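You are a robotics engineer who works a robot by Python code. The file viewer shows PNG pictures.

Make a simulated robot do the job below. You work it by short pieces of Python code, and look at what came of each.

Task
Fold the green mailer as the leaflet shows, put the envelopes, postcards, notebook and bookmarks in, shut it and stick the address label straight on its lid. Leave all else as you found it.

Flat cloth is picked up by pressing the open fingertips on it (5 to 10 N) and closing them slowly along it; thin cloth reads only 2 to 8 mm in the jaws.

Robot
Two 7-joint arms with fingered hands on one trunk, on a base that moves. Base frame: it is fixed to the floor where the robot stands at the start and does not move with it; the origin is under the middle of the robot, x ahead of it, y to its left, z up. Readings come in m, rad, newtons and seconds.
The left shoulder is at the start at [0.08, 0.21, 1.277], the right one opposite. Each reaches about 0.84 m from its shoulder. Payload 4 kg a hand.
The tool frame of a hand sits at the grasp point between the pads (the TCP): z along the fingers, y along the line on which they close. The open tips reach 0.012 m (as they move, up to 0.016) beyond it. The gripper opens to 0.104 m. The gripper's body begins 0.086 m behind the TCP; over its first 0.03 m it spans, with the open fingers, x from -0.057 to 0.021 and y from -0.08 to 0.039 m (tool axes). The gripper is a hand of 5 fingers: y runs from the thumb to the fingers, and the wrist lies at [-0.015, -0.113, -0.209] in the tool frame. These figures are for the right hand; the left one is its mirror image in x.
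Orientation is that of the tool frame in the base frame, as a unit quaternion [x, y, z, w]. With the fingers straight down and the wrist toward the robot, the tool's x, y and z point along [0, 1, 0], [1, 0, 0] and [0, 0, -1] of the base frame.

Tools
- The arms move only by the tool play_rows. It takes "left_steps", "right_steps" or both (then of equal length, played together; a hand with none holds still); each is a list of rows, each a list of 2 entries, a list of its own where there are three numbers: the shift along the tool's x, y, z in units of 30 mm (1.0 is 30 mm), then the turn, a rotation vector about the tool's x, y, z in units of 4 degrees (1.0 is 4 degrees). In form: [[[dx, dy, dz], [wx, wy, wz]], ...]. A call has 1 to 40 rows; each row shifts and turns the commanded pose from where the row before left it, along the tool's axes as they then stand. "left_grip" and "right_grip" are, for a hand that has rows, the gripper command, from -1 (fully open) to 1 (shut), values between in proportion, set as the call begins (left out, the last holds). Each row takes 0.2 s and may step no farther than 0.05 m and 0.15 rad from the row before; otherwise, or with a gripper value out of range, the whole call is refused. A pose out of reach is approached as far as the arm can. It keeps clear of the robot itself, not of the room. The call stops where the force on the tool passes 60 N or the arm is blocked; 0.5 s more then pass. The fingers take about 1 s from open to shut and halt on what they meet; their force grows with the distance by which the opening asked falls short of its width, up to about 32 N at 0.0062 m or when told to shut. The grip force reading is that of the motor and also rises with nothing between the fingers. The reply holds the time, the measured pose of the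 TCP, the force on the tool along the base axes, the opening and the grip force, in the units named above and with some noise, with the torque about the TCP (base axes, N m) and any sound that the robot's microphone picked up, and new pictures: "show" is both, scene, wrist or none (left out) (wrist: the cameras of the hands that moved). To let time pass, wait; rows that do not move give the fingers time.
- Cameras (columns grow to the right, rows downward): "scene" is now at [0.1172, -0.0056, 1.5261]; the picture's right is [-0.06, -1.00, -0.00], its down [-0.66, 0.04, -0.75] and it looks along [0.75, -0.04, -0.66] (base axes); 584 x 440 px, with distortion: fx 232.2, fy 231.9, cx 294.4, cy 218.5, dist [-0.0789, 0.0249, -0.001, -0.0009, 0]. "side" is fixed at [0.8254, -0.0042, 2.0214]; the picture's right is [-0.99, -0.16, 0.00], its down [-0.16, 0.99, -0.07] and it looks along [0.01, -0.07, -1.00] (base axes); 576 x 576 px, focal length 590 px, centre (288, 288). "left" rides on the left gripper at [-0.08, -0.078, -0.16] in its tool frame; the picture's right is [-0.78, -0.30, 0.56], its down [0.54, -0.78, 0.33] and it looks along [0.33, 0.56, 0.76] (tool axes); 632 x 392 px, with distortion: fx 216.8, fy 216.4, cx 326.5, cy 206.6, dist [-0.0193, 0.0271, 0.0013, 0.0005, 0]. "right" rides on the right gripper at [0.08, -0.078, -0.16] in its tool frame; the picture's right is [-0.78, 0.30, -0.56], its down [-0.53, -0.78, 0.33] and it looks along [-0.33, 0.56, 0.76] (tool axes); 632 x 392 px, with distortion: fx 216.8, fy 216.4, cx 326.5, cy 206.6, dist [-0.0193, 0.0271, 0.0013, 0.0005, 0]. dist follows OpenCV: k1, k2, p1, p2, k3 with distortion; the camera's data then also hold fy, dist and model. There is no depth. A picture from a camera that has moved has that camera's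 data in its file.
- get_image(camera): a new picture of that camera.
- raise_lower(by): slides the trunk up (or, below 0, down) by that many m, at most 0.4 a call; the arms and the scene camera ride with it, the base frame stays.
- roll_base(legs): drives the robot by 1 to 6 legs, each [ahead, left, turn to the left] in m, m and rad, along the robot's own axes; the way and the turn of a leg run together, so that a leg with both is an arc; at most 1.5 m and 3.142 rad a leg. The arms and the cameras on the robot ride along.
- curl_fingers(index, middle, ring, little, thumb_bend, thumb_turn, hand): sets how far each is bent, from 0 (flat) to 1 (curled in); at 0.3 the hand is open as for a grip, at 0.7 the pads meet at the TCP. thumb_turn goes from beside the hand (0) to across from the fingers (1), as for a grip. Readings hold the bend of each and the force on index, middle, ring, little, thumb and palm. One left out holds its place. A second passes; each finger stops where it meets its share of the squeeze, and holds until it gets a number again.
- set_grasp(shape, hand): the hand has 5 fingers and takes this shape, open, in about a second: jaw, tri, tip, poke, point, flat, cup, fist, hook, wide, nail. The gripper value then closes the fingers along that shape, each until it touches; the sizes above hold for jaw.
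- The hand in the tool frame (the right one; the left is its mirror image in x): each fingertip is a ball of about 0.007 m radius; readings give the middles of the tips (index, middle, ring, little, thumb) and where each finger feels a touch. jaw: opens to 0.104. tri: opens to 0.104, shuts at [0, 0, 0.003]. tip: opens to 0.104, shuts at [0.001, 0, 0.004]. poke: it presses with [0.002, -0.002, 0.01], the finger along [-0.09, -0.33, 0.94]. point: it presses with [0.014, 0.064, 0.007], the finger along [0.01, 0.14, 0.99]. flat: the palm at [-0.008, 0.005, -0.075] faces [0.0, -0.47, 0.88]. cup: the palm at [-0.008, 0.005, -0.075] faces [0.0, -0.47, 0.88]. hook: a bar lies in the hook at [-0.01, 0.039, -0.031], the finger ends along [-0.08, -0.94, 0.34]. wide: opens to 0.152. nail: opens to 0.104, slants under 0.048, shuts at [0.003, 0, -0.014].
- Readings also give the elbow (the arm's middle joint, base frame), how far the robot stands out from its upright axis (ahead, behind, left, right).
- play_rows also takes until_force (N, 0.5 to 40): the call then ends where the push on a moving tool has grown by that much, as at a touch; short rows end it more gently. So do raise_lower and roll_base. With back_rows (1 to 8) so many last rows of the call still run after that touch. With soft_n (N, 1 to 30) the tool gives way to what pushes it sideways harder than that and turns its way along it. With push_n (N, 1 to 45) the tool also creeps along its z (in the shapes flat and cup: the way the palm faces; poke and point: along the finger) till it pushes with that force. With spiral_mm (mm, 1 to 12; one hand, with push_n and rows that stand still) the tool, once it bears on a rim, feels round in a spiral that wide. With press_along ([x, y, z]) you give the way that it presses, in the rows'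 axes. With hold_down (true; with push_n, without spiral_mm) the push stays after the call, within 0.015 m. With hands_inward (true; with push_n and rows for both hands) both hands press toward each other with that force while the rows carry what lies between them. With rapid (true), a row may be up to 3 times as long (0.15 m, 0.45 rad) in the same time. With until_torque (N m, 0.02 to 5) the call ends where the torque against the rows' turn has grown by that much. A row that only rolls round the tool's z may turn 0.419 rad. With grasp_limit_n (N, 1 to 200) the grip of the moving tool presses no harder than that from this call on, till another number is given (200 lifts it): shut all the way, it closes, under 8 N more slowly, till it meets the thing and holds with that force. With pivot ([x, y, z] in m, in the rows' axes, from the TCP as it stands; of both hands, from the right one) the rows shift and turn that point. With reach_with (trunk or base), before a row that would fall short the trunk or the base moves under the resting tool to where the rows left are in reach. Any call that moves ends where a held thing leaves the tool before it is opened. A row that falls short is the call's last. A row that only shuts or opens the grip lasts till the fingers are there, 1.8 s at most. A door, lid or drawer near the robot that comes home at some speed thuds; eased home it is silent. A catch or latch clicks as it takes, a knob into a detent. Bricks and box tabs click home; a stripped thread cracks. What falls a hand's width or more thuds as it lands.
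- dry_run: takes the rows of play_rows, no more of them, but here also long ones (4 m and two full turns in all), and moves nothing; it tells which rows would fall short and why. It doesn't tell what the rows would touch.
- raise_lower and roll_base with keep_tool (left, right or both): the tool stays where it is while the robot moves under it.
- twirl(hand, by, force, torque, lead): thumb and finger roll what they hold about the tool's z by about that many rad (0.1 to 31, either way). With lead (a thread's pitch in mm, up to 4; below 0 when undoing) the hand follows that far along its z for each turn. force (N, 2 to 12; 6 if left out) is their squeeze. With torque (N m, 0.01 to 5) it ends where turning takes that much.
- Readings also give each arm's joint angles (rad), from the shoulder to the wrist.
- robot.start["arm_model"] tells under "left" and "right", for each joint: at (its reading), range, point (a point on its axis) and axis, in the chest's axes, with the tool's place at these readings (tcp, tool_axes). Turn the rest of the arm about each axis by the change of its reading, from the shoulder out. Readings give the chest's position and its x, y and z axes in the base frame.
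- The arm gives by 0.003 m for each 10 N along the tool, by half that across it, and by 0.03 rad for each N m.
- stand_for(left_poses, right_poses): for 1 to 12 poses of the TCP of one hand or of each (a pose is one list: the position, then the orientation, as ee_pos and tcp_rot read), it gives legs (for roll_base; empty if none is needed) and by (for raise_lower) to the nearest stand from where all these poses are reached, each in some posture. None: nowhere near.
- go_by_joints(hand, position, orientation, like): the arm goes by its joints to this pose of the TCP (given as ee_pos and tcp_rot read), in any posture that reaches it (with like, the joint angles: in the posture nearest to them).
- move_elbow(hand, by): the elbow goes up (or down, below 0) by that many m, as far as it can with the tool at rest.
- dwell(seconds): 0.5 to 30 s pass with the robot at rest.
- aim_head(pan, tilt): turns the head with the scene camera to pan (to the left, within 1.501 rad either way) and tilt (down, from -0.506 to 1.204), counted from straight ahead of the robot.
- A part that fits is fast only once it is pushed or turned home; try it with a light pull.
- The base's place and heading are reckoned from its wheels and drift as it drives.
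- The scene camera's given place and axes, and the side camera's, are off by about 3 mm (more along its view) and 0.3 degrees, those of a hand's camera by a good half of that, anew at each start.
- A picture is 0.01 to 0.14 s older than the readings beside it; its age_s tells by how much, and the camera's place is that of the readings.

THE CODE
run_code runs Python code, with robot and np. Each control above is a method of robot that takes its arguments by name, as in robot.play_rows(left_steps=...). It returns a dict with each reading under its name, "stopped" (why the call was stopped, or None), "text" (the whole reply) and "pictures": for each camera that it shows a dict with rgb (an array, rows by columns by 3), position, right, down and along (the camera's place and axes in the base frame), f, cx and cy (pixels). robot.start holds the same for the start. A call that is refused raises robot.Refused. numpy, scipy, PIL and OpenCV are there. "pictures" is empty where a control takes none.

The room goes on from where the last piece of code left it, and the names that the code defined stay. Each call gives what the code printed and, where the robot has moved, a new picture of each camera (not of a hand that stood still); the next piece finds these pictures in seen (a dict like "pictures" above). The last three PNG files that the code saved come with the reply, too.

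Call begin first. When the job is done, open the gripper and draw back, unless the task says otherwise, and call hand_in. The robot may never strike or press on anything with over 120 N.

Request:
begin()

```text
The code runs in /workdir/runs/start0.
t: 0.0
left_ee_pos: [0.4486, 0.092, 1.0709]
left_tcp_rot: [0.708, 0.706, -0.001, -0.001]
left_ft_force: [-0.5, 0.3, 0.0]
left_torque: [-0.02, -0.02, 0.03]
left_width: 0.1038
left_gripper_force: 0.1
left_shape: jaw
left_bend: [0.3, 0.3, 0.3, 0.3, 0.3, 0.97]
left_finger forces: [0.0, 0.0, 0.0, 0.1, 0.0, 0.0]
left_fingertips: [[-0.0062, 0.0582, 0.0029], [0.0109, 0.0581, 0.0039], [0.0275, 0.0598, 0.0001], [0.0433, 0.0568, -0.0192], [-0.0004, -0.0593, 0.0018]]
left_joint angles: [-0.291, 0.552, -0.108, 2.066, -0.199, -2.004, 0.26]
left_elbow: [0.2153, 0.1723, 1.0099]
right_ee_pos: [0.4249, -0.2432, 1.0467]
right_tcp_rot: [0.707, 0.707, 0.0, -0.001]
right_ft_force: [-0.9, -0.4, -0.7]
right_torque: [0.04, -0.02, 0.02]
right_width: 0.1036
right_gripper_force: 0.0
right_shape: jaw
right_bend: [0.3, 0.3, 0.3, 0.3, 0.3, 0.97]
right_finger forces: [0.0, 0.0, 0.0, 0.0, 0.1, 0.1]
right_fingertips: [[0.006, 0.0578, 0.0039], [-0.0109, 0.0584, 0.0039], [-0.0285, 0.0594, 0.0001], [-0.0428, 0.0567, -0.0188], [-0.0003, -0.0595, 0.0021]]
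right_joint angles: [0.714, 0.442, -0.572, 2.206, 0.316, -1.899, 0.101]
right_elbow: [0.1595, -0.293, 0.9974]
trunk travel left (down, up): [-0.652, 0.188]
robot x, y, heading: [-0.0007, 0.0013, -0.001]
stands out: [0.525, 0.27, 0.29, 0.351]
chest position: [0.0033, -0.0016, 1.2774]
chest axes: [[1.0, 0.0, -0.0021], [0.0, 1.0, 0.0005], [0.0021, -0.0005, 1.0]]
head pan, tilt: [-0.058, 0.723]
at 0 s; pictures: scene, right, left, side
```

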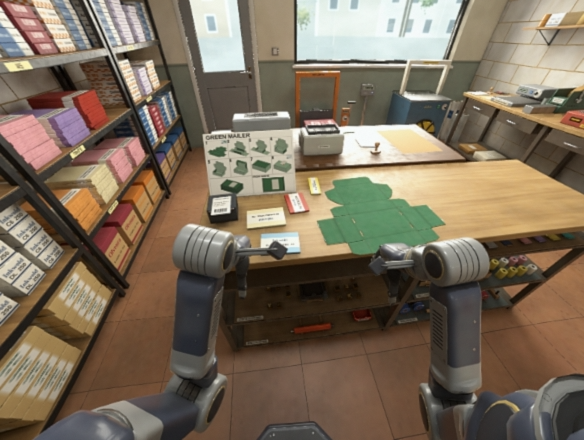

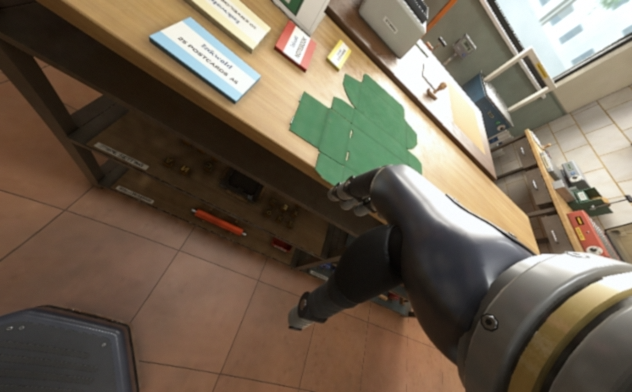

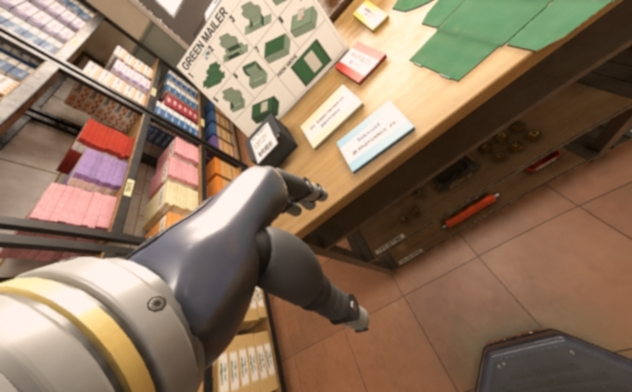

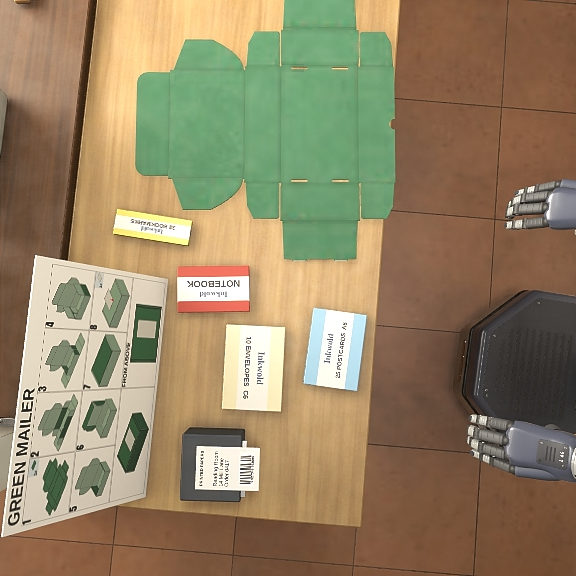

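```python
from PIL import Image
import cv2, time
print(robot.start.keys())
print(robot.start['arm_model'])
P=robot.start['pictures']
for k,v in P.items():
    print(k,{a:(b if a!='rgb' else b.shape) for a,b in v.items()})
def crop(p,x0,y0,x1,y1,s,name):
    im=p['rgb'] if isinstance(p,dict) else p
    c=im[y0:y1,x0:x1]
    c=cv2.resize(c,None,fx=s,fy=s,interpolation=cv2.INTER_CUBIC)
    Image.fromarray(c).save(name)
    return c
c=crop(P['side'],0,240,190,550,4,'a.png')
Image.fromarray(np.rot90(c,-1)).save('a.png')
crop(P['side'],110,0,420,290,3,'b.png')
```

```text
dict_keys(['stopped', 'text', 't', 'left_ee_pos', 'left_tcp_rot', 'left_ft_force', 'left_torque', 'left_width', 'left_gripper_force', 'left_shape', 'left_bend', 'left_finger forces', 'left_fingertips', 'left_joint angles', 'left_elbow', 'right_ee_pos', 'right_tcp_rot', 'right_ft_force', 'right_torque', 'right_width', 'right_gripper_force', 'right_shape', 'right_bend', 'right_finger forces', 'right_fingertips', 'right_joint angles', 'right_elbow', 'trunk travel left (down, up)', 'robot x, y, heading', 'stands out', 'chest position', 'chest axes', 'head pan, tilt', 'pictures', 'arm_model'])
{'left': {'at': [-0.2913, 0.55205, -0.10873, 2.06577, -0.19949, -2.00346, 0.2604], 'range': [[-1.8675, 1.8675], [-1.15192, 2.16421], [-2.56563, 2.56563], [0.03491, 2.56563], [-2.86234, 2.86234], [-2.00713, 2.00713], [-3.00197, 3.00197]], 'point': [[0.0771, 0.2107, 0.0701], [0.0773, 0.2107, 0.0001], [0.1227, 0.1971, -0.0764], [0.213, 0.1723, -0.2654], [0.2395, 0.1559, -0.1724], [0.3304, 0.1083, 0.0039], [0.3727, 0.1082, -0.0519]], 'axis': [[-0.0021, 0.0005, 1.0], [-0.2871, -0.9579, -0.0001], [-0.5042, 0.1511, 0.8503], [-0.3738, -0.9258, -0.0572], [-0.4455, 0.2332, -0.8644], [-0.2052, -0.9664, -0.155], [-0.6044, 0.0005, 0.7967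]], 'slides': [False, False, False, False, False, False, False], 'tcp': [0.4445, 0.0931, -0.2049], 'tool_axes': [[0.0001, 1.0, -0.0006], [1.0, -0.0001, 0.0032], [0.0032, -0.0006, -1.0]]}, 'right': {'at': [0.71454, 0.44122, -0.57282, 2.20645, 0.31538, -1.89962, 0.10071], 'range': [[-1.8675, 1.8675], [-1.15192, 2.16421], [-2.56563, 2.56563], [0.03491, 2.56563], [-2.86234, 2.86234], [-2.00713, 2.00713], [-3.00197, 3.00197]], 'point': [[0.0771, -0.2093, 0.0704], [0.0773, -0.2093, 0.0004], [0.1065, -0.2345, -0.0809], [0.1561, -0.2917, -0.2779], [0.1931, -0.2769, -0.1882], [0.3061, -0.2575, -0.0196], [0.3485, -0.2575, -0.0753]], 'axis': [[0.0021, -0.0005, -1.0], [-0.6552, -0.7554, -0.001], [0.3246, -0.2804, -0.9034], [-0.1809, -0.9558, 0.2316], [0.5544, 0.0954, 0.8268], [0.0799, -0.9949, 0.0612], [0.605, -0.0004, -0.7962]], 'slides': [False, False, False, False, False, False, False], 'tcp': [0.4205, -0.2426, -0.2283], 'tool_axes': [[0.0001, 1.0, -0.0004], [1.0, -0.0001, 0.004], [0.004, -0.0004, -1.0]]}}
scene {'position': array([ 0.1172, -0.0056,  1.5261]), 'right': array([-5.710e-02, -9.984e-01, -4.000e-04]), 'down': array([-0.662 ,  0.0382, -0.7486]), 'along': array([ 0.7474, -0.0425, -0.6631]), 'f': 232.2, 'cx': 294.4, 'cy': 218.5, 'fy': 231.9, 'dist': array([-0.0789,  0.0249, -0.001 , -0.0009,  0.    ]), 'model': 'radial', 'age_s': 0.094, 'rgb': (440, 584, 3)}
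right {'position': array([ 0.348 , -0.1638,  1.2063]), 'right': array([ 0.2965, -0.7754,  0.5576]), 'down': array([-0.7767, -0.5355, -0.3316]), 'along': array([ 0.5558, -0.3347, -0.761 ]), 'f': 216.8, 'cx': 326.5, 'cy': 206.6, 'fy': 216.4, 'dist': array([-0.0193,  0.0271,  0.0013,  0.0005,  0.    ]), 'model': 'radial', 'age_s': 0.084, 'rgb': (392, 632, 3)}
left {'position': array([0.3713, 0.0118, 1.2307]), 'right': array([-0.2955, -0.7756, -0.5577]), 'down': array([-0.7777,  0.5343, -0.3311]), 'along': array([ 0.5548,  0.3359, -0.7611]), 'f': 216.8, 'cx': 326.5, 'cy': 206.6, 'fy': 216.4, 'dist': array([-0.0193,  0.0271,  0.0013,  0.0005,  0.    ]), 'model': 'radial', 'age_s': 0.092, 'rgb': (392, 632, 3)}
side {'position': array([ 0.8254, -0.0042,  2.0214]), 'right': array([-0.9876, -0.1567,  0.    ]), 'down': array([-0.1563,  0.9851, -0.0722]), 'along': array([ 0.0113, -0.0713, -0.9974]), 'f': 590.5, 'cx': 288.0, 'cy': 288.0, 'age_s': 0.087, 'rgb': (576, 576, 3)}
at 0 s; pictures: a.png, b.png
```

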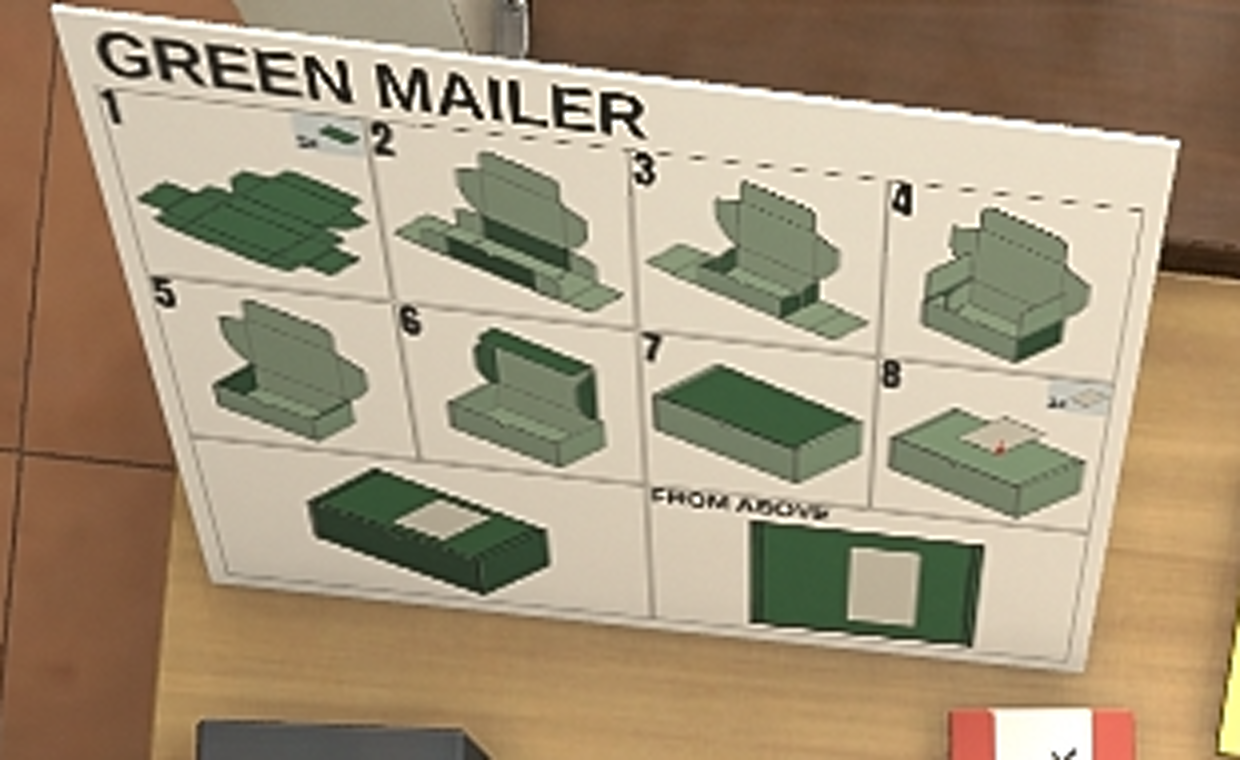

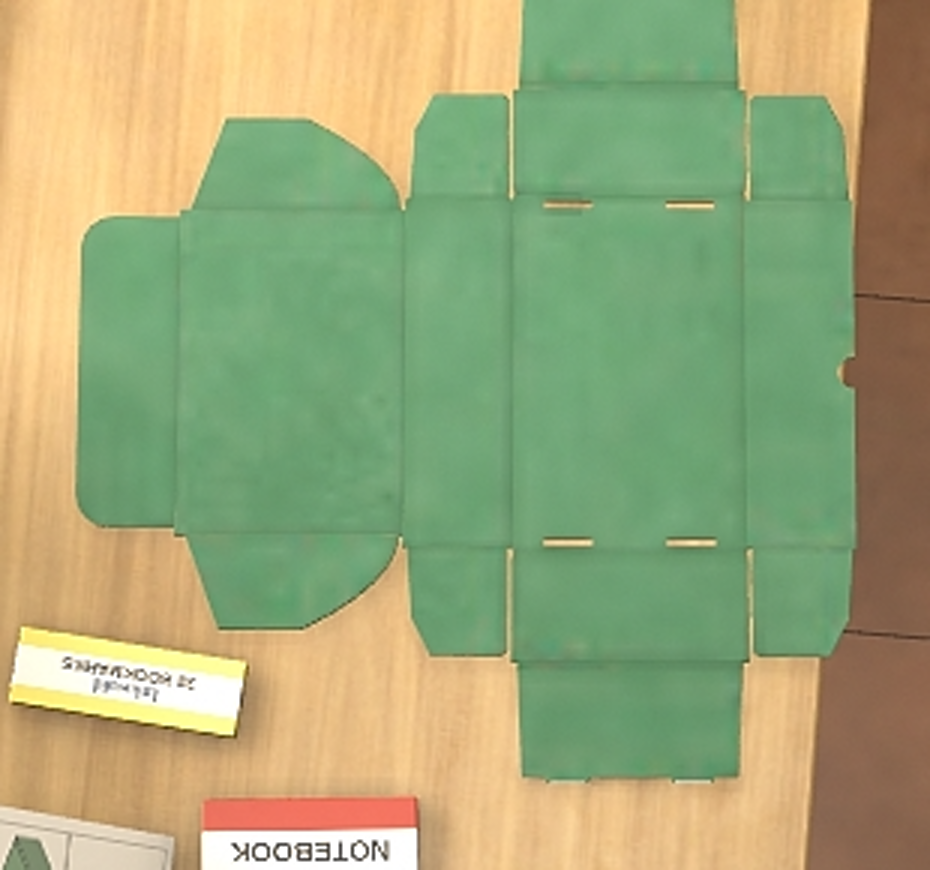

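```python
from scipy.spatial.transform import Rotation as R
def K(p): return np.array([[p['f'],0,p['cx']],[0,p.get('fy',p['f']),p['cy']],[0,0,1.]])
def D(p): return np.array(p.get('dist',np.zeros(5)),float)
def Rc(p): return np.array([p['right'],p['down'],p['along']]).T
def ray(p,u,v):
    n=cv2.undistortPointsIter(np.array([[[u,v]]],float),K(p),D(p),None,None,(cv2.TERM_CRITERIA_COUNT|cv2.TERM_CRITERIA_EPS,100,1e-9))[0,0]
    d=Rc(p)@np.array([n[0],n[1],1.]); return np.array(p['position']),d/np.linalg.norm(d)
def onz(p,u,v,z):
    o,d=ray(p,u,v); return o+d*(z-o[2])/d[2]
def proj(p,X):
    X=np.atleast_2d(np.array(X,float)); c=(X-p['position'])@Rc(p)
    return cv2.projectPoints(c,np.zeros(3),np.zeros(3),K(p),D(p))[0][:,0]
def tri(*obs):
    A=np.zeros((3,3));b=np.zeros(3);rs=[]
    for p,u,v in obs:
        o,d=ray(p,u,v);M=np.eye(3)-np.outer(d,d);A+=M;b+=M@o;rs.append((o,M))
    X=np.linalg.solve(A,b); return X,[float(np.linalg.norm(M@(X-o))) for o,M in rs]
def zoom(p,x0,y0,x1,y1,s,name,grid=20):
    im=p['rgb'] if isinstance(p,dict) else p
    c=cv2.resize(im[y0:y1,x0:x1],None,fx=s,fy=s,interpolation=cv2.INTER_CUBIC).copy()
    if grid:
        for x in range((x0//grid+1)*grid,x1,grid):
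            X=int((x-x0+.5)*s); cv2.line(c,(X,0),(X,8),(255,0,255),1); cv2.putText(c,str(x),(X-12,20),0,0.4,(255,0,255),1)
        for y in range((y0//grid+1)*grid,y1,grid):
            Y=int((y-y0+.5)*s); cv2.line(c,(0,Y),(8,Y),(255,0,255),1); cv2.putText(c,str(y),(10,Y+4),0,0.4,(255,0,255),1)
    Image.fromarray(c).save(name); return c
np.set_printoptions(precision=4,suppress=True,linewidth=150)
zoom(P['scene'],190,110,460,280,5,'a.png');
zoom(P['left'],160,0,520,200,3,'b.png');
zoom(P['right'],140,0,480,220,3,'c.png');
```

```text
at 0 s; pictures: a.png, b.png, c.png
```

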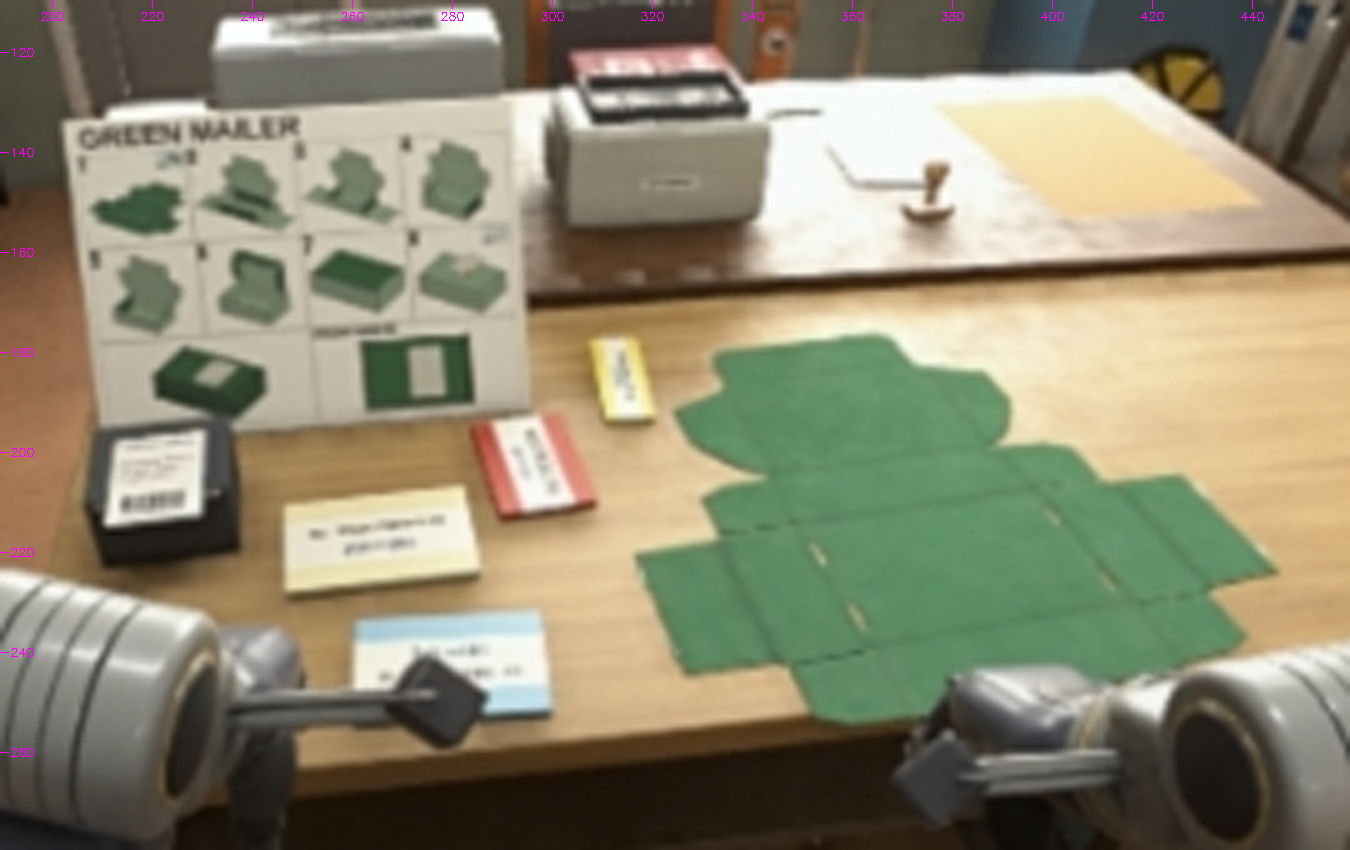

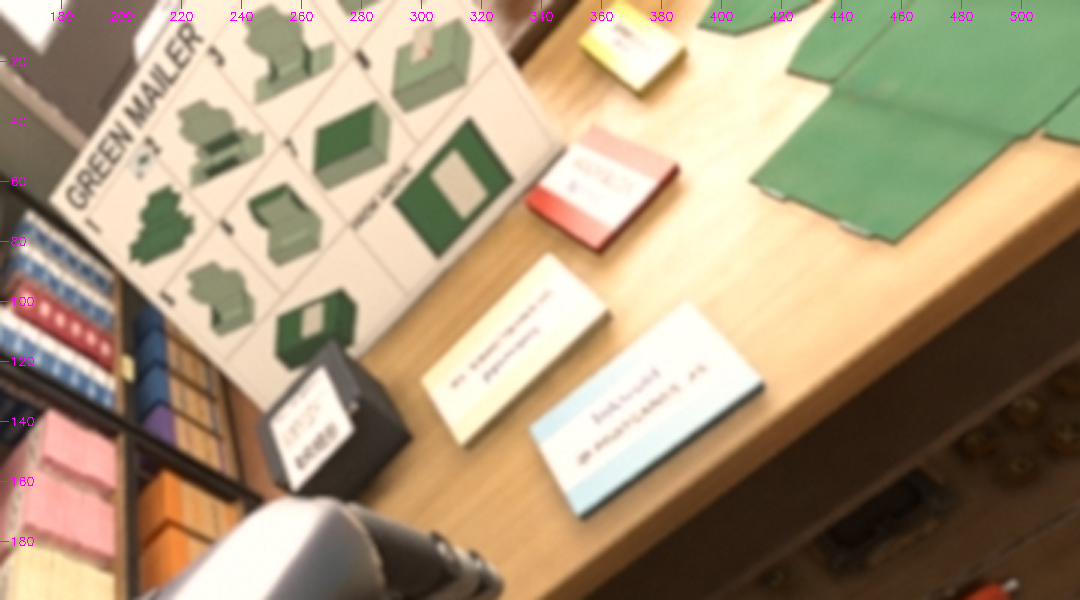

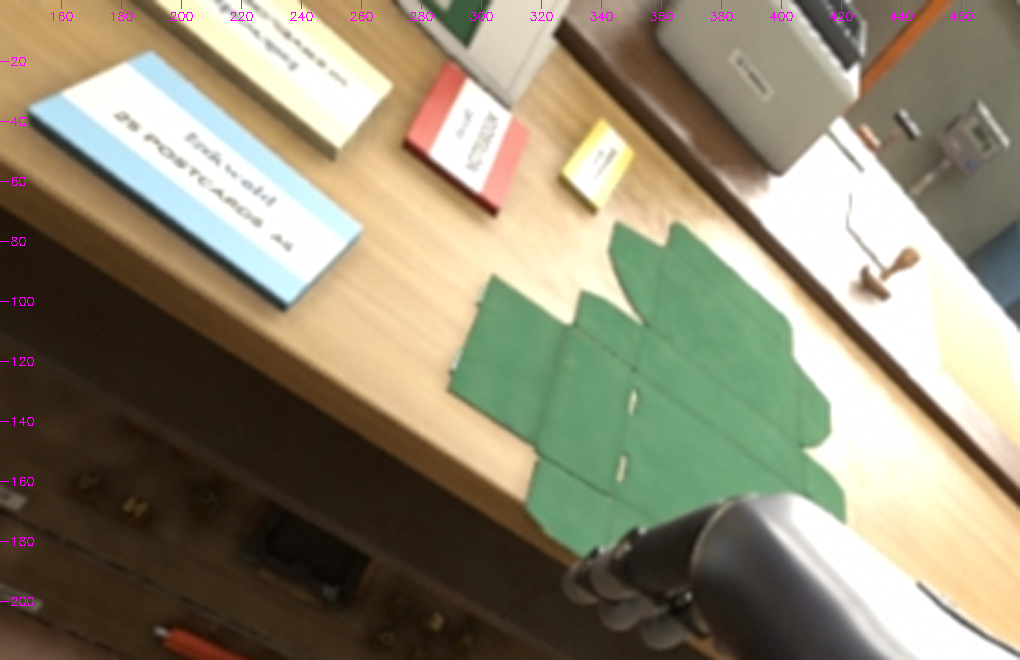

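```python
S=P['side'];C=P['scene']
def zp(x,y,x0,y0,s): return (x0+x/s-.5,y0+y/s-.5)
sd=lambda x,y: zp(x,y,110,0,3)
sc=lambda x,y: zp(x,y,190,110,5)
rc=lambda x,y: zp(x,y,140,0,3)
lc=lambda x,y: zp(x,y,160,0,3)
for name,a,b,c,d in [('left inner far',(523,776),(636,555),(493,274),(752,181)),('left inner near',(738,776),(686,675),(448,390),(896,242)),('slot far',(567,541),(819,553),(633,402),None),('slot near',(691,542),(857,617),(622,468),None),('wing',(218,628),(673,412),(615,222),None)]:
    obs=[(S,*sd(*a)),(C,*sc(*b)),(P['right'],*rc(*c))]
    if d: obs.append((P['left'],*lc(*d)))
    print(name,tri(*obs),tri(*obs[:2]))
print(tri((S,*sd(567,205)),(C,*sc(1051,516))),tri((S,*sd(690,205)),(C,*sc(1106,580))))
```

```text
left inner far (array([ 0.8544, -0.146 ,  0.8584]), [0.0021479828300525333, 0.0031568039765019667, 0.002935384202728647, 0.0052172463085170435]) (array([ 0.8562, -0.1447,  0.854 ]), [0.00042574597542985803, 0.00042574597542991246])
left inner near (array([ 0.7142, -0.1679,  0.8578]), [0.0017573095495753172, 0.0036585938660303177, 0.0015947690978070658, 0.004785996339669384]) (array([ 0.7154, -0.1664,  0.8538]), [0.0010841333078204544, 0.0010841333078205283])
slot far (array([ 0.8515, -0.3051,  0.8562]), [0.0005801216774808644, 0.003182468840267535, 0.0027756651226337695]) (array([ 0.8521, -0.306 ,  0.8516]), [0.0007191968730039797, 0.0007191968730039505])
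slot near (array([ 0.7698, -0.3173,  0.8572]), [0.00036824570512484096, 0.0028024576231420566, 0.002501646433136137]) (array([ 0.77  , -0.3175,  0.8538]), [0.00103374633464355, 0.0010337463346433227])
wing (array([ 1.0717, -0.2103,  0.8555]), [0.001002003017927434, 0.003579286752166904, 0.0029722186211803853]) (array([ 1.0737, -0.2113,  0.8499]), [0.0007564555194287355, 0.0007564555194288084])
(array([ 0.8884, -0.5341,  0.8527]), [0.0015352077566462678, 0.0015352077566463658]) (array([ 0.8055, -0.5503,  0.8488]), [0.00030345015343546147, 0.00030345015343572704])
at 0 s; pictures: none, as the robot has not moved
```

```python
def rect(p,x0,x1,y0,y1,z,res,name=None,grid=0.05,T=None):
    # image up = +x, image left = +y ; T optional 4x4 local->base
    xs=np.arange(x1,x0,-res);ys=np.arange(y1,y0,-res)
    X,Y=np.meshgrid(xs,ys,indexing='ij')
    pts=np.stack([X.ravel(),Y.ravel(),np.full(X.size,z)],1)
    if T is not None: pts=pts@T[:3,:3].T+T[:3,3]
    c=(pts-p['position'])@Rc(p); n=c[:,:2]/c[:,2:3]; k=D(p); r2=(n**2).sum(1)
    rad=1+k[0]*r2+k[1]*r2**2+k[4]*r2**3
    xd=n[:,0]*rad+2*k[2]*n[:,0]*n[:,1]+k[3]*(r2+2*n[:,0]**2); yd=n[:,1]*rad+k[2]*(r2+2*n[:,1]**2)+2*k[3]*n[:,0]*n[:,1]
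    u=(xd*p['f']+p['cx']);v=(yd*p.get('fy',p['f'])+p['cy']); u[c[:,2]<=0]=-10
    im=cv2.remap(p['rgb'],u.reshape(X.shape).astype(np.float32),v.reshape(X.shape).astype(np.float32),cv2.INTER_CUBIC).copy()
    if grid:
        for gx in np.arange(np.ceil(x0/grid),x1/grid)*grid:
            r=int(round((x1-gx)/res)); cv2.putText(im,'%.2f'%gx,(2,r-2),0,0.4,(255,0,255),1)
            for gy in np.arange(np.ceil(y0/grid),y1/grid)*grid:
                cc=int(round((y1-gy)/res)); cv2.drawMarker(im,(cc,r),(255,0,255),cv2.MARKER_CROSS,7,1)
        for gy in np.arange(np.ceil(y0/grid),y1/grid)*grid:
            cc=int(round((y1-gy)/res)); cv2.putText(im,'%.2f'%gy,(cc-14,12),0,0.4,(255,0,255),1)
    if name: Image.fromarray(im).save(name)
    return im
rect(S,0.55,1.3,-0.75,0.5,0.854,0.001,'a.png');
f=lambda x,y: onz(S,*sd(x,y),0.854)[:2]
bl=f(745,548);br=f(745,199);tl=f(513,548);tr=f(513,197)
print(bl,br,tl,tr)
c0=(bl+br+tl+tr)/4; ey=(bl-br+tl-tr);ey/=np.linalg.norm(ey);ex=np.array([ey[1],-ey[0]])
yaw=np.arctan2(ex[1],ex[0]);print(c0,np.degrees(yaw))
def mkT(x,y,yaw,z=0):
    T=np.eye(4);T[:3,:3]=R.from_euler('z',yaw).as_matrix();T[:3,3]=[x,y,z];return T
T0=mkT(*c0,yaw)
rect(S,-0.18,0.40,-0.3,0.3,0.854,0.0005,'b.png',T=T0);
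```

```text
[ 0.7335 -0.3201] [ 0.7692 -0.5582] [ 0.8869 -0.2958] [ 0.9251 -0.5349]
[ 0.8287 -0.4272] 8.798044975635062
at 0 s; pictures: a.png, b.png
```

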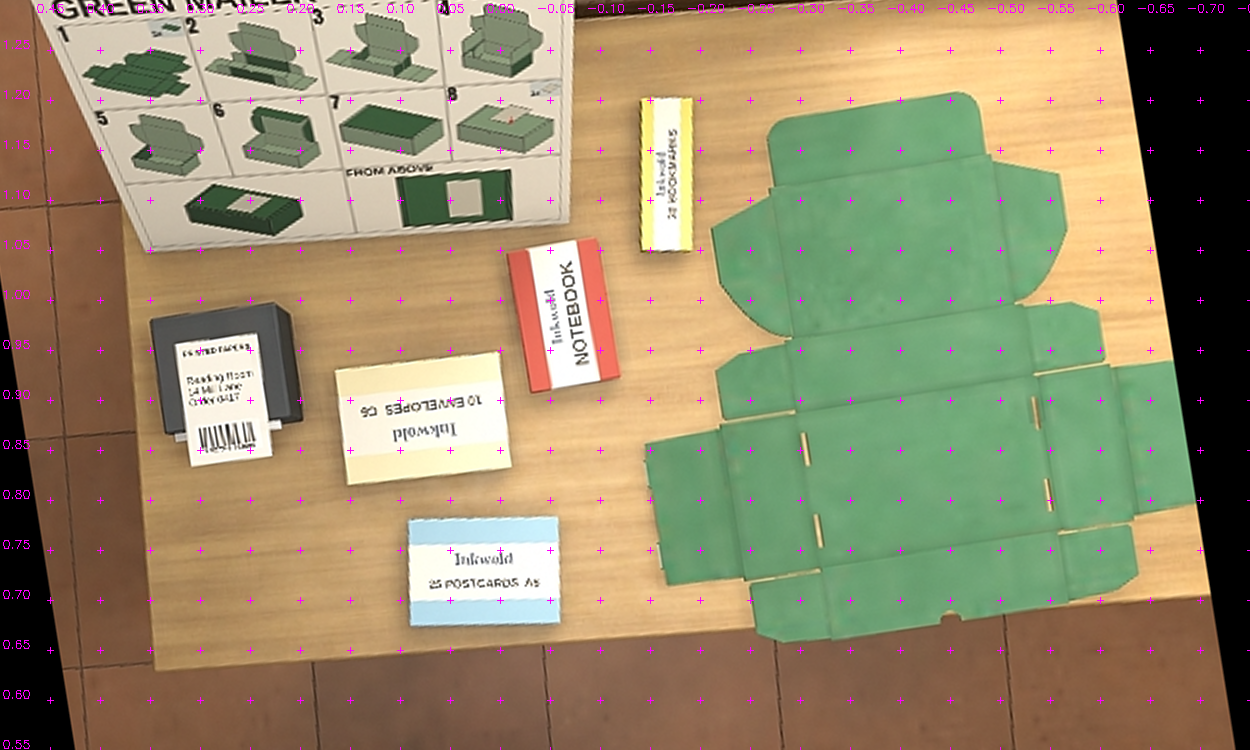

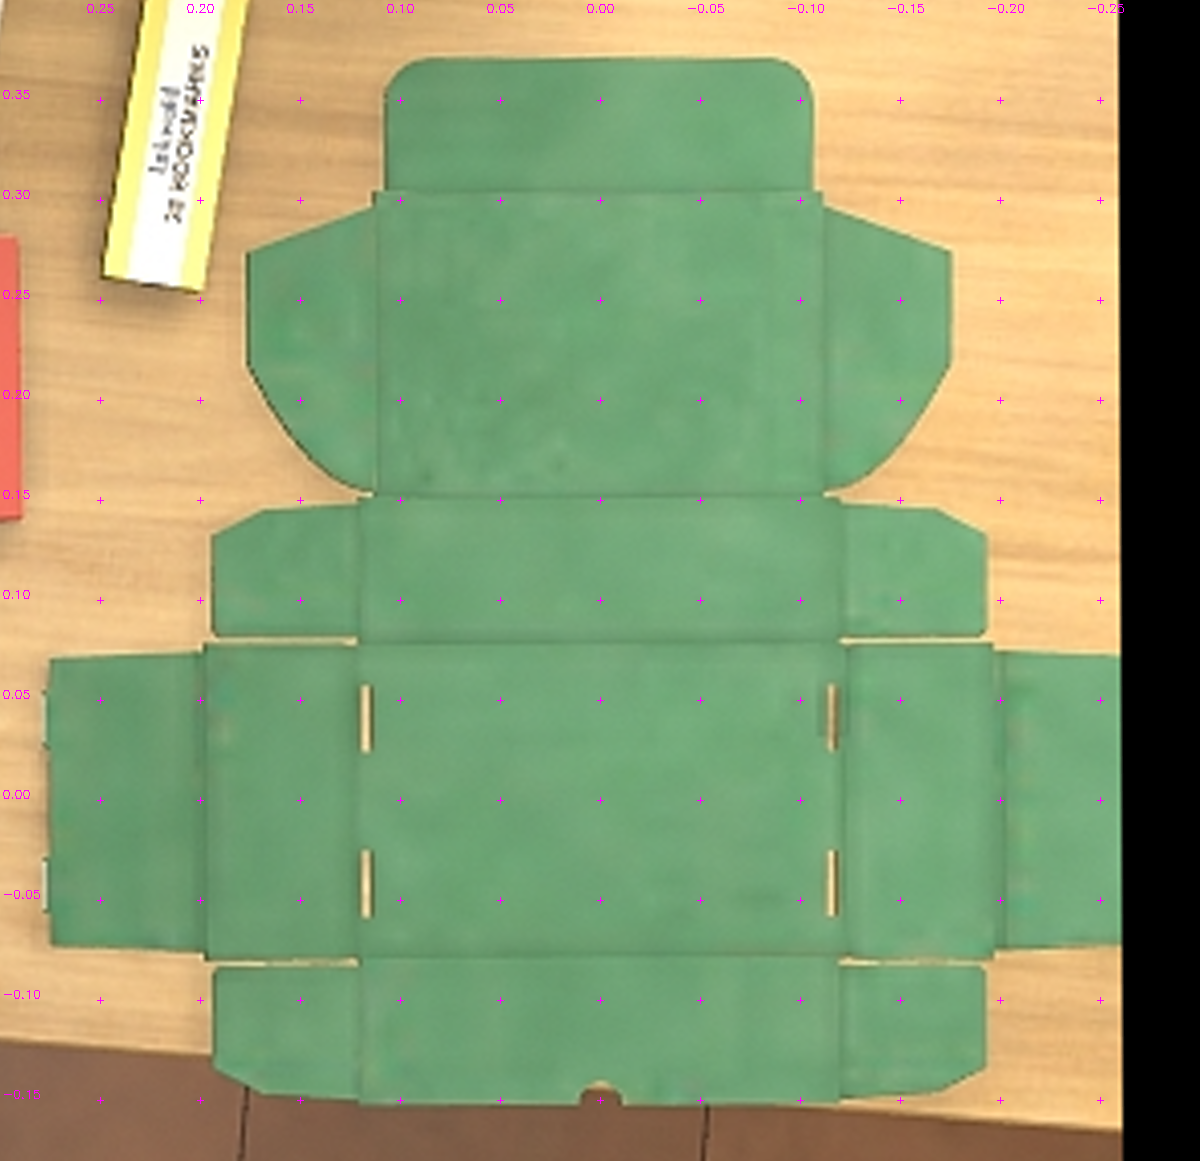

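```python
from scipy.spatial.transform import Slerp
ST={'r':robot.start}
def upd(r):
    ST['r']=r; return r
def pose(h,r=None):
    r=r or ST['r']; return np.array(r[h+'_ee_pos'],float),R.from_quat(r[h+'_tcp_rot']).as_matrix()
def tips(h,r=None):
    r=r or ST['r']; p,M=pose(h,r); return np.array(r[h+'_fingertips'])@M.T+p
def brief(r=None,hands=('left','right')):
    r=r or ST['r']
    print('t',r['t'],'stopped:',r['stopped'],'base',r['robot x, y, heading'],'chest z',r['chest position'][2])
    for h in hands:
        print(' ',h,'pos',r[h+'_ee_pos'],'F',r[h+'_ft_force'],'ff',r[h+'_finger forces'],'w',r[h+'_width'],'q',r[h+'_joint angles'])
    for l in r['text'].split('\n'):
        k=l.split(':')[0]
        if k not in robot.start and l.strip(): print('  >>',l)
r=upd(robot.roll_base(legs=[[0.0,-0.465,0.07],[0.27,0,0]]))
print(r['text'])
r=upd(robot.aim_head(pan=0,tilt=0.95))
```

```text
t: 4.4
left_ee_pos: [0.7242, -0.313, 1.0689]
left_tcp_rot: [0.683, 0.73, -0.001, -0.003]
left_ft_force: [0.6, 0.2, 0.1]
left_torque: [0.02, 0.05, 0.02]
left_width: 0.1038
left_gripper_force: 0.1
left_shape: jaw
left_bend: [0.3, 0.3, 0.3, 0.3, 0.3, 0.97]
left_finger forces: [0.1, 0.0, 0.0, 0.0, 0.0, 0.0]
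left_fingertips: [[-0.0062, 0.0582, 0.0029], [0.0109, 0.0581, 0.0039], [0.0275, 0.0598, 0.0001], [0.0433, 0.0568, -0.0192], [-0.0004, -0.0593, 0.0018]]
left_joint angles: [-0.293, 0.552, -0.112, 2.072, -0.202, -2.011, 0.262]
left_elbow: [0.481, -0.2479, 1.0074]
right_ee_pos: [0.7211, -0.6482, 1.046]
right_tcp_rot: [0.683, 0.73, 0.0, -0.002]
right_ft_force: [0.2, 0.0, 0.5]
right_torque: [0.03, 0.04, 0.01]
right_width: 0.1036
right_gripper_force: 0.0
right_shape: jaw
right_bend: [0.3, 0.3, 0.3, 0.3, 0.3, 0.97]
right_finger forces: [0.0, 0.1, 0.0, 0.0, 0.0, 0.1]
right_fingertips: [[0.006, 0.0578, 0.0039], [-0.0109, 0.0584, 0.0039], [-0.0285, 0.0594, 0.0001], [-0.0428, 0.0567, -0.0188], [-0.0003, -0.0595, 0.0021]]
right_joint angles: [0.717, 0.44, -0.571, 2.213, 0.318, -1.904, 0.099]
right_elbow: [0.4574, -0.7158, 0.9998]
trunk travel left (down, up): [-0.652, 0.188]
robot x, y, heading: [0.2789, -0.4307, 0.066]
stands out: [0.527, 0.27, 0.29, 0.351]
chest position: [0.2868, -0.4332, 1.2771]
chest axes: [[0.9978, 0.0659, -0.0059], [-0.0659, 0.9978, 0.0006], [0.0059, -0.0002, 1.0]]
head pan, tilt: [-0.058, 0.723]
at 6 s; pictures: scene, right, left, side
```

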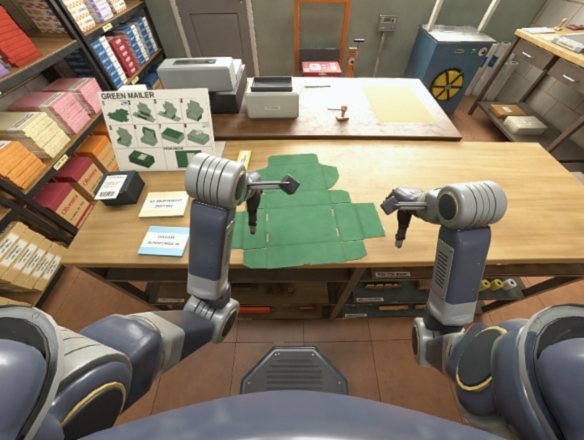

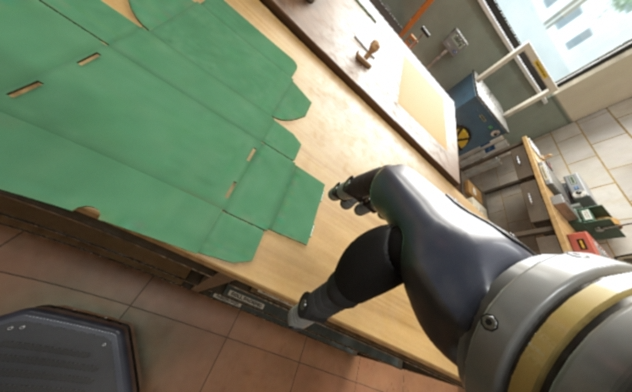

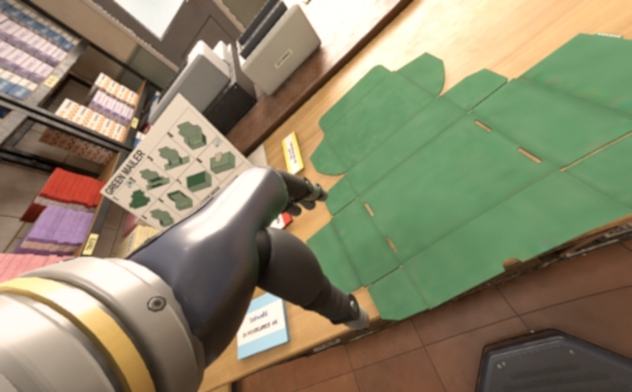

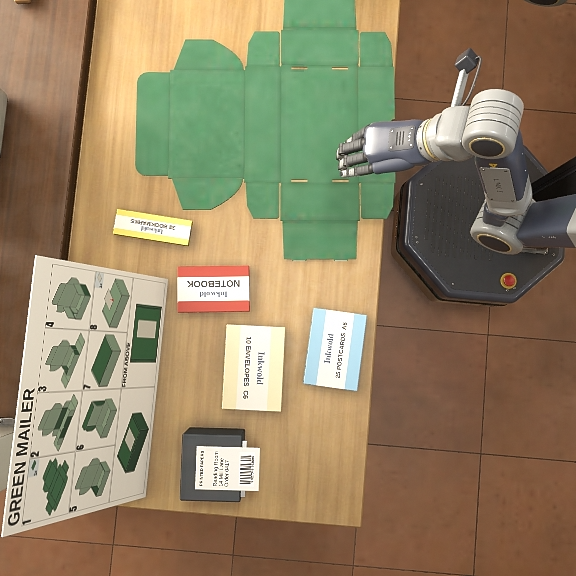

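```python
FT={}
for b in [0,0.15,0.3,0.45,0.6,0.75,0.9,1.0]:
    r=upd(robot.curl_fingers(index=b,middle=b,ring=b,little=b,thumb_bend=0,thumb_turn=0,hand='right'))
    FT[b]=np.array(r['right_fingertips']); print(b,r['right_bend'],r['right_fingertips'],r['right_finger forces'])
r=upd(robot.curl_fingers(index=0,middle=0,ring=0,little=0,hand='right'))
TH={}
for tt in [0,0.5,1.0]:
    for b in [0,0.3,0.6,1.0]:
        r=upd(robot.curl_fingers(thumb_bend=b,thumb_turn=tt,hand='right'))
        TH[(tt,b)]=r['right_fingertips'][4]; print(tt,b,r['right_bend'][4:],r['right_fingertips'][4])
r=upd(robot.curl_fingers(thumb_bend=0,thumb_turn=0,hand='right'))
r=upd(robot.set_grasp(shape='nail',hand='left'));print(r['left_bend'],r['left_fingertips'])
```

```text
0 [0.03, 0.0, 0.0, 0.0, 0.04, 0.34] [[0.0109, 0.0917, -0.0195], [-0.0114, 0.1063, -0.02], [-0.0324, 0.0975, -0.0247], [-0.0537, 0.0765, -0.0372], [0.0881, -0.0668, -0.0474]] [0.1, 0.0, 0.0, 0.0, 0.0, 0.0]
0.15 [0.16, 0.15, 0.15, 0.14, 0.0, 0.05] [[0.0092, 0.0786, -0.0078], [-0.0102, 0.0839, -0.0035], [-0.0297, 0.0806, -0.0091], [-0.0485, 0.0681, -0.0272], [0.1071, -0.0469, -0.0904]] [0.0, 0.1, 0.0, 0.0, 0.0, 0.0]
0.3 [0.29, 0.3, 0.3, 0.3, 0.0, 0.02] [[0.0068, 0.0591, 0.0029], [-0.0108, 0.0588, 0.0041], [-0.0277, 0.0602, -0.0007], [-0.0437, 0.0571, -0.0187], [0.1071, -0.0469, -0.0904]] [0.0, 0.0, 0.0, 0.0, 0.0, 0.0]
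0.45 [0.32, 0.45, 0.45, 0.45, 0.0, 0.02] [[0.0068, 0.055, 0.0043], [-0.0113, 0.0395, 0.004], [-0.0278, 0.0402, 0.0], [-0.0431, 0.0402, -0.0118], [0.1071, -0.0469, -0.0904]] [0.0, 0.0, 0.0, 0.0, 0.0, 0.0]
0.6 [0.5, 0.6, 0.6, 0.46, 0.0, 0.02] [[0.0073, 0.029, 0.0068], [-0.0108, 0.0206, 0.0042], [-0.0284, 0.0216, -0.0007], [-0.0473, 0.0391, -0.0108], [0.1071, -0.0469, -0.0904]] [0.0, 0.0, 0.0, 0.1, 0.0, 0.0]
0.75 [0.75, 0.75, 0.75, 0.59, 0.0, 0.02] [[0.0052, -0.0041, -0.003], [-0.0094, -0.0038, -0.005], [-0.0261, -0.0044, -0.0092], [-0.0416, 0.0187, -0.0086], [0.1071, -0.0469, -0.0904]] [0.0, 0.0, 0.0, 0.0, 0.0, 0.0]
0.9 [0.83, 0.87, 0.86, 0.68, 0.0, 0.02] [[0.0039, -0.0145, -0.0203], [-0.0099, -0.0157, -0.0313], [-0.0238, -0.0187, -0.0342], [-0.0412, 0.0082, -0.0101], [0.1071, -0.0469, -0.0904]] [0.0, 0.1, 0.1, 0.1, 0.1, 0.0]
1.0 [0.92, 0.99, 0.98, 0.72, 0.0, 0.02] [[0.004, -0.0168, -0.0429], [-0.0098, -0.009, -0.056], [-0.0246, -0.0142, -0.0604], [-0.04, 0.0001, -0.0117], [0.1071, -0.0469, -0.0904]] [0.0, 0.0, 0.1, 0.1, 0.1, 0.1]
0 0 [0.0, 0.02] [0.1071, -0.0469, -0.0904]
0 0.3 [0.28, 0.01] [0.1082, -0.0297, -0.0802]
0 0.6 [0.4, 0.11] [0.0982, 0.0011, -0.0674]
0 1.0 [1.0, 0.11] [0.0387, 0.0421, -0.0504]
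0.5 0 [0.06, 0.43] [0.0778, -0.069, -0.0349]
0.5 0.3 [0.3, 0.5] [0.0706, -0.0566, -0.0205]
0.5 0.6 [0.33, 0.47] [0.0679, -0.0346, -0.0128]
0.5 1.0 [1.0, 0.25] [0.0331, 0.0374, -0.0379]
1.0 0 [0.07, 0.49] [0.0694, -0.0716, -0.0282]
1.0 0.3 [0.29, 0.95] [0.0039, -0.0597, 0.0015]
1.0 0.6 [0.32, 1.0] [-0.0017, -0.0332, 0.0065]
1.0 1.0 [0.8, 0.81] [0.006, 0.0211, -0.007]
[0.31, 0.9, 0.93, 0.92, 0.33, 0.97] [[0.0011, 0.0585, 0.0016], [0.0095, -0.0037, -0.0421], [0.0252, -0.0071, -0.0504], [0.0364, -0.0091, -0.0552], [-0.0004, -0.0593, 0.0018]]
at 34 s; pictures: scene, right, left, side
```

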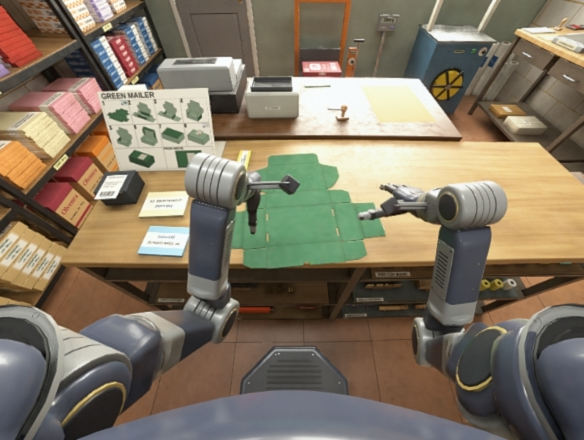

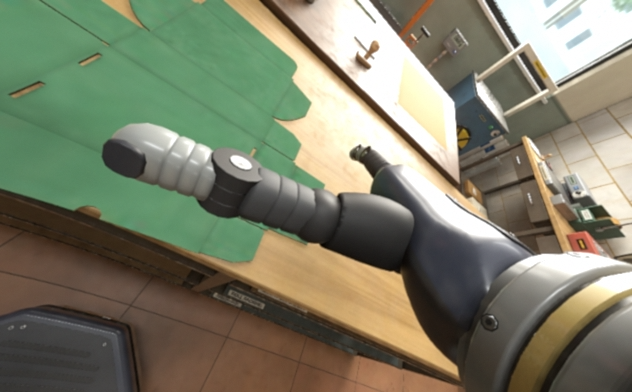

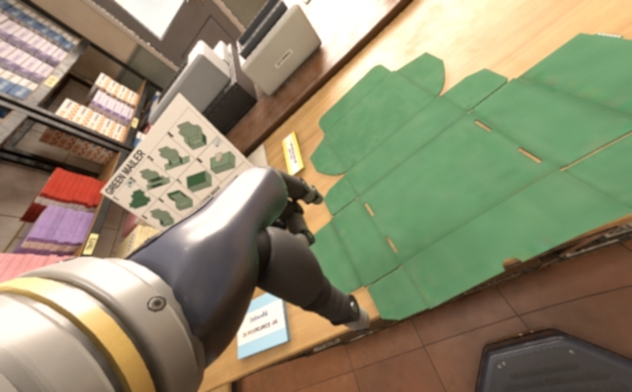

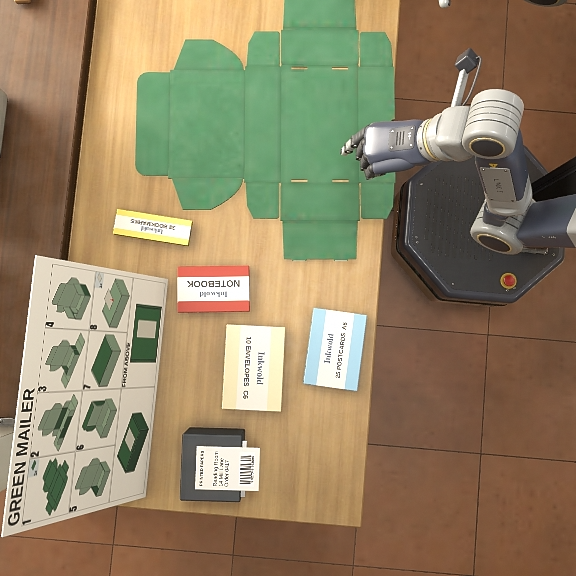

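```python
AM=robot.start['arm_model']
def rotv(a,t): return R.from_rotvec(np.array(a,float)/np.linalg.norm(a)*t).as_matrix()
def fk(h,q,full=False):
    m=AM[h];M=np.eye(3);t=np.zeros(3);pts=[];axs=[]
    for i in range(7):
        p=np.array(m['point'][i]);a=np.array(m['axis'][i])
        pts.append(M@p+t);axs.append(M@a)
        Q=rotv(a,q[i]-m['at'][i]); t=M@(p-Q@p)+t; M=M@Q
    P_=M@np.array(m['tcp'])+t; A=M@np.array(m['tool_axes']).T
    return (P_,A,np.array(pts),np.array(axs)) if full else (P_,A)
def chest(r=None):
    r=r or ST['r']; return np.array(r['chest position']),np.array(r['chest axes']).T
def ik(h,p,M,q0=None,ch=None,it=80):
    c,CM=ch or chest(); p=CM.T@(p-c);M=CM.T@M
    q=np.array(q0 if q0 is not None else ST['r'][h+'_joint angles'],float); rg=np.array(AM[h]['range'])
    for k in range(it):
        P_,A,pts,axs=fk(h,q,True)
        e=np.r_[p-P_,0.3*R.from_matrix(M@A.T).as_rotvec()]
        if np.linalg.norm(e)<3e-4:break
        J=np.vstack([np.cross(axs,P_-pts).T,0.3*axs.T])
        for _ in range(3):
            dq=J.T@np.linalg.solve(J@J.T+1e-3*np.eye(6),e)
            lim=((q<=rg[:,0]+1e-6)&(dq<0))|((q>=rg[:,1]-1e-6)&(dq>0))
            if not lim.any():break
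            J[:,lim]=0
        dq*=min(1,0.3/np.abs(dq).max()); q=np.clip(q+dq,rg[:,0],rg[:,1])
    return q,np.linalg.norm(e),pts@CM.T+c
for h in ('left','right'):
    c,CM=chest();p,A=fk(h,ST['r'][h+'_joint angles']);print(CM@p+c,pose(h)[0])
SH={}
for s in ['flat','cup','fist','hook','point','poke','wide','tip','tri','nail','jaw']:
    robot.set_grasp(shape=s,hand='right'); r=upd(robot.dwell(seconds=1.0))
    SH[s]=np.array(r['right_fingertips']);print(s,r['right_bend'],r['right_fingertips'])
```

```text
[ 0.7194 -0.3133  1.0713] [ 0.7219 -0.3128  1.0696]
[ 0.717  -0.6498  1.048 ] [ 0.7187 -0.6497  1.047 ]
flat [0.0, 0.0, 0.0, 0.0, 0.32, 0.0] [[0.0115, 0.0956, -0.0249], [-0.0098, 0.1057, -0.019], [-0.033, 0.0969, -0.0242], [-0.0548, 0.0757, -0.0357], [0.0416, 0.0562, -0.0473]]
cup [0.0, 0.0, 0.0, 0.0, 0.75, 0.24] [[0.0186, 0.0984, -0.0292], [-0.01, 0.1101, -0.0238], [-0.0376, 0.0996, -0.0274], [-0.0644, 0.0767, -0.04], [0.0535, 0.0406, -0.0347]]
fist [1.0, 1.0, 1.0, 1.0, 0.86, 0.84] [[0.0047, -0.0044, -0.0577], [-0.0099, -0.0073, -0.0586], [-0.0252, -0.0083, -0.063], [-0.037, -0.0095, -0.0667], [0.0201, 0.0173, -0.0199]]
hook [0.59, 0.53, 0.58, 0.68, 0.77, 0.13] [[0.008, 0.034, -0.0158], [-0.0102, 0.0372, -0.0111], [-0.0288, 0.0308, -0.0154], [-0.0469, 0.0216, -0.0301], [0.0494, 0.0475, -0.0421]]
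point [0.29, 1.0, 1.0, 1.0, 0.98, 0.87] [[0.0138, 0.0628, 0.0009], [-0.0104, -0.0075, -0.0571], [-0.0253, -0.0092, -0.0634], [-0.0377, -0.0103, -0.067], [0.0172, 0.0303, -0.027]]
poke [0.71, 0.93, 0.95, 0.96, 1.0, 1.0] [[0.0026, 0.0005, 0.0035], [-0.0085, -0.0043, -0.0471], [-0.0252, -0.0078, -0.0545], [-0.0378, -0.008, -0.0624], [0.0053, -0.003, -0.0414]]
wide [0.14, 0.16, 0.13, 0.0, 0.0, 1.0] [[0.0062, 0.0828, -0.0138], [-0.0109, 0.0831, -0.0132], [-0.0275, 0.0845, -0.0172], [-0.0462, 0.0783, -0.0378], [-0.0004, -0.0834, -0.0154]]
tip [0.31, 0.93, 0.95, 0.96, 0.35, 0.97] [[-0.0003, 0.0582, 0.0022], [-0.0084, -0.0038, -0.0469], [-0.0249, -0.0068, -0.0546], [-0.0366, -0.0081, -0.0619], [0.0003, -0.0588, 0.0014]]
tri [0.3, 0.3, 0.95, 0.96, 0.35, 0.97] [[0.0074, 0.058, 0.0023], [-0.0077, 0.0591, 0.0043], [-0.0249, -0.0068, -0.0546], [-0.0366, -0.0081, -0.0619], [0.0003, -0.0588, 0.0014]]
nail [0.33, 0.93, 0.95, 0.96, 0.35, 0.98] [[-0.0003, 0.0545, 0.0035], [-0.009, -0.0032, -0.0469], [-0.0249, -0.0068, -0.0546], [-0.0366, -0.0081, -0.0619], [0.0003, -0.0588, 0.0014]]
jaw [0.31, 0.3, 0.3, 0.3, 0.35, 0.97] [[0.006, 0.0564, 0.0027], [-0.0104, 0.0585, 0.0039], [-0.0277, 0.0595, 0.0003], [-0.0437, 0.0567, -0.0191], [0.0003, -0.0588, 0.0014]]
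at 61 s; pictures: scene, right, side
```

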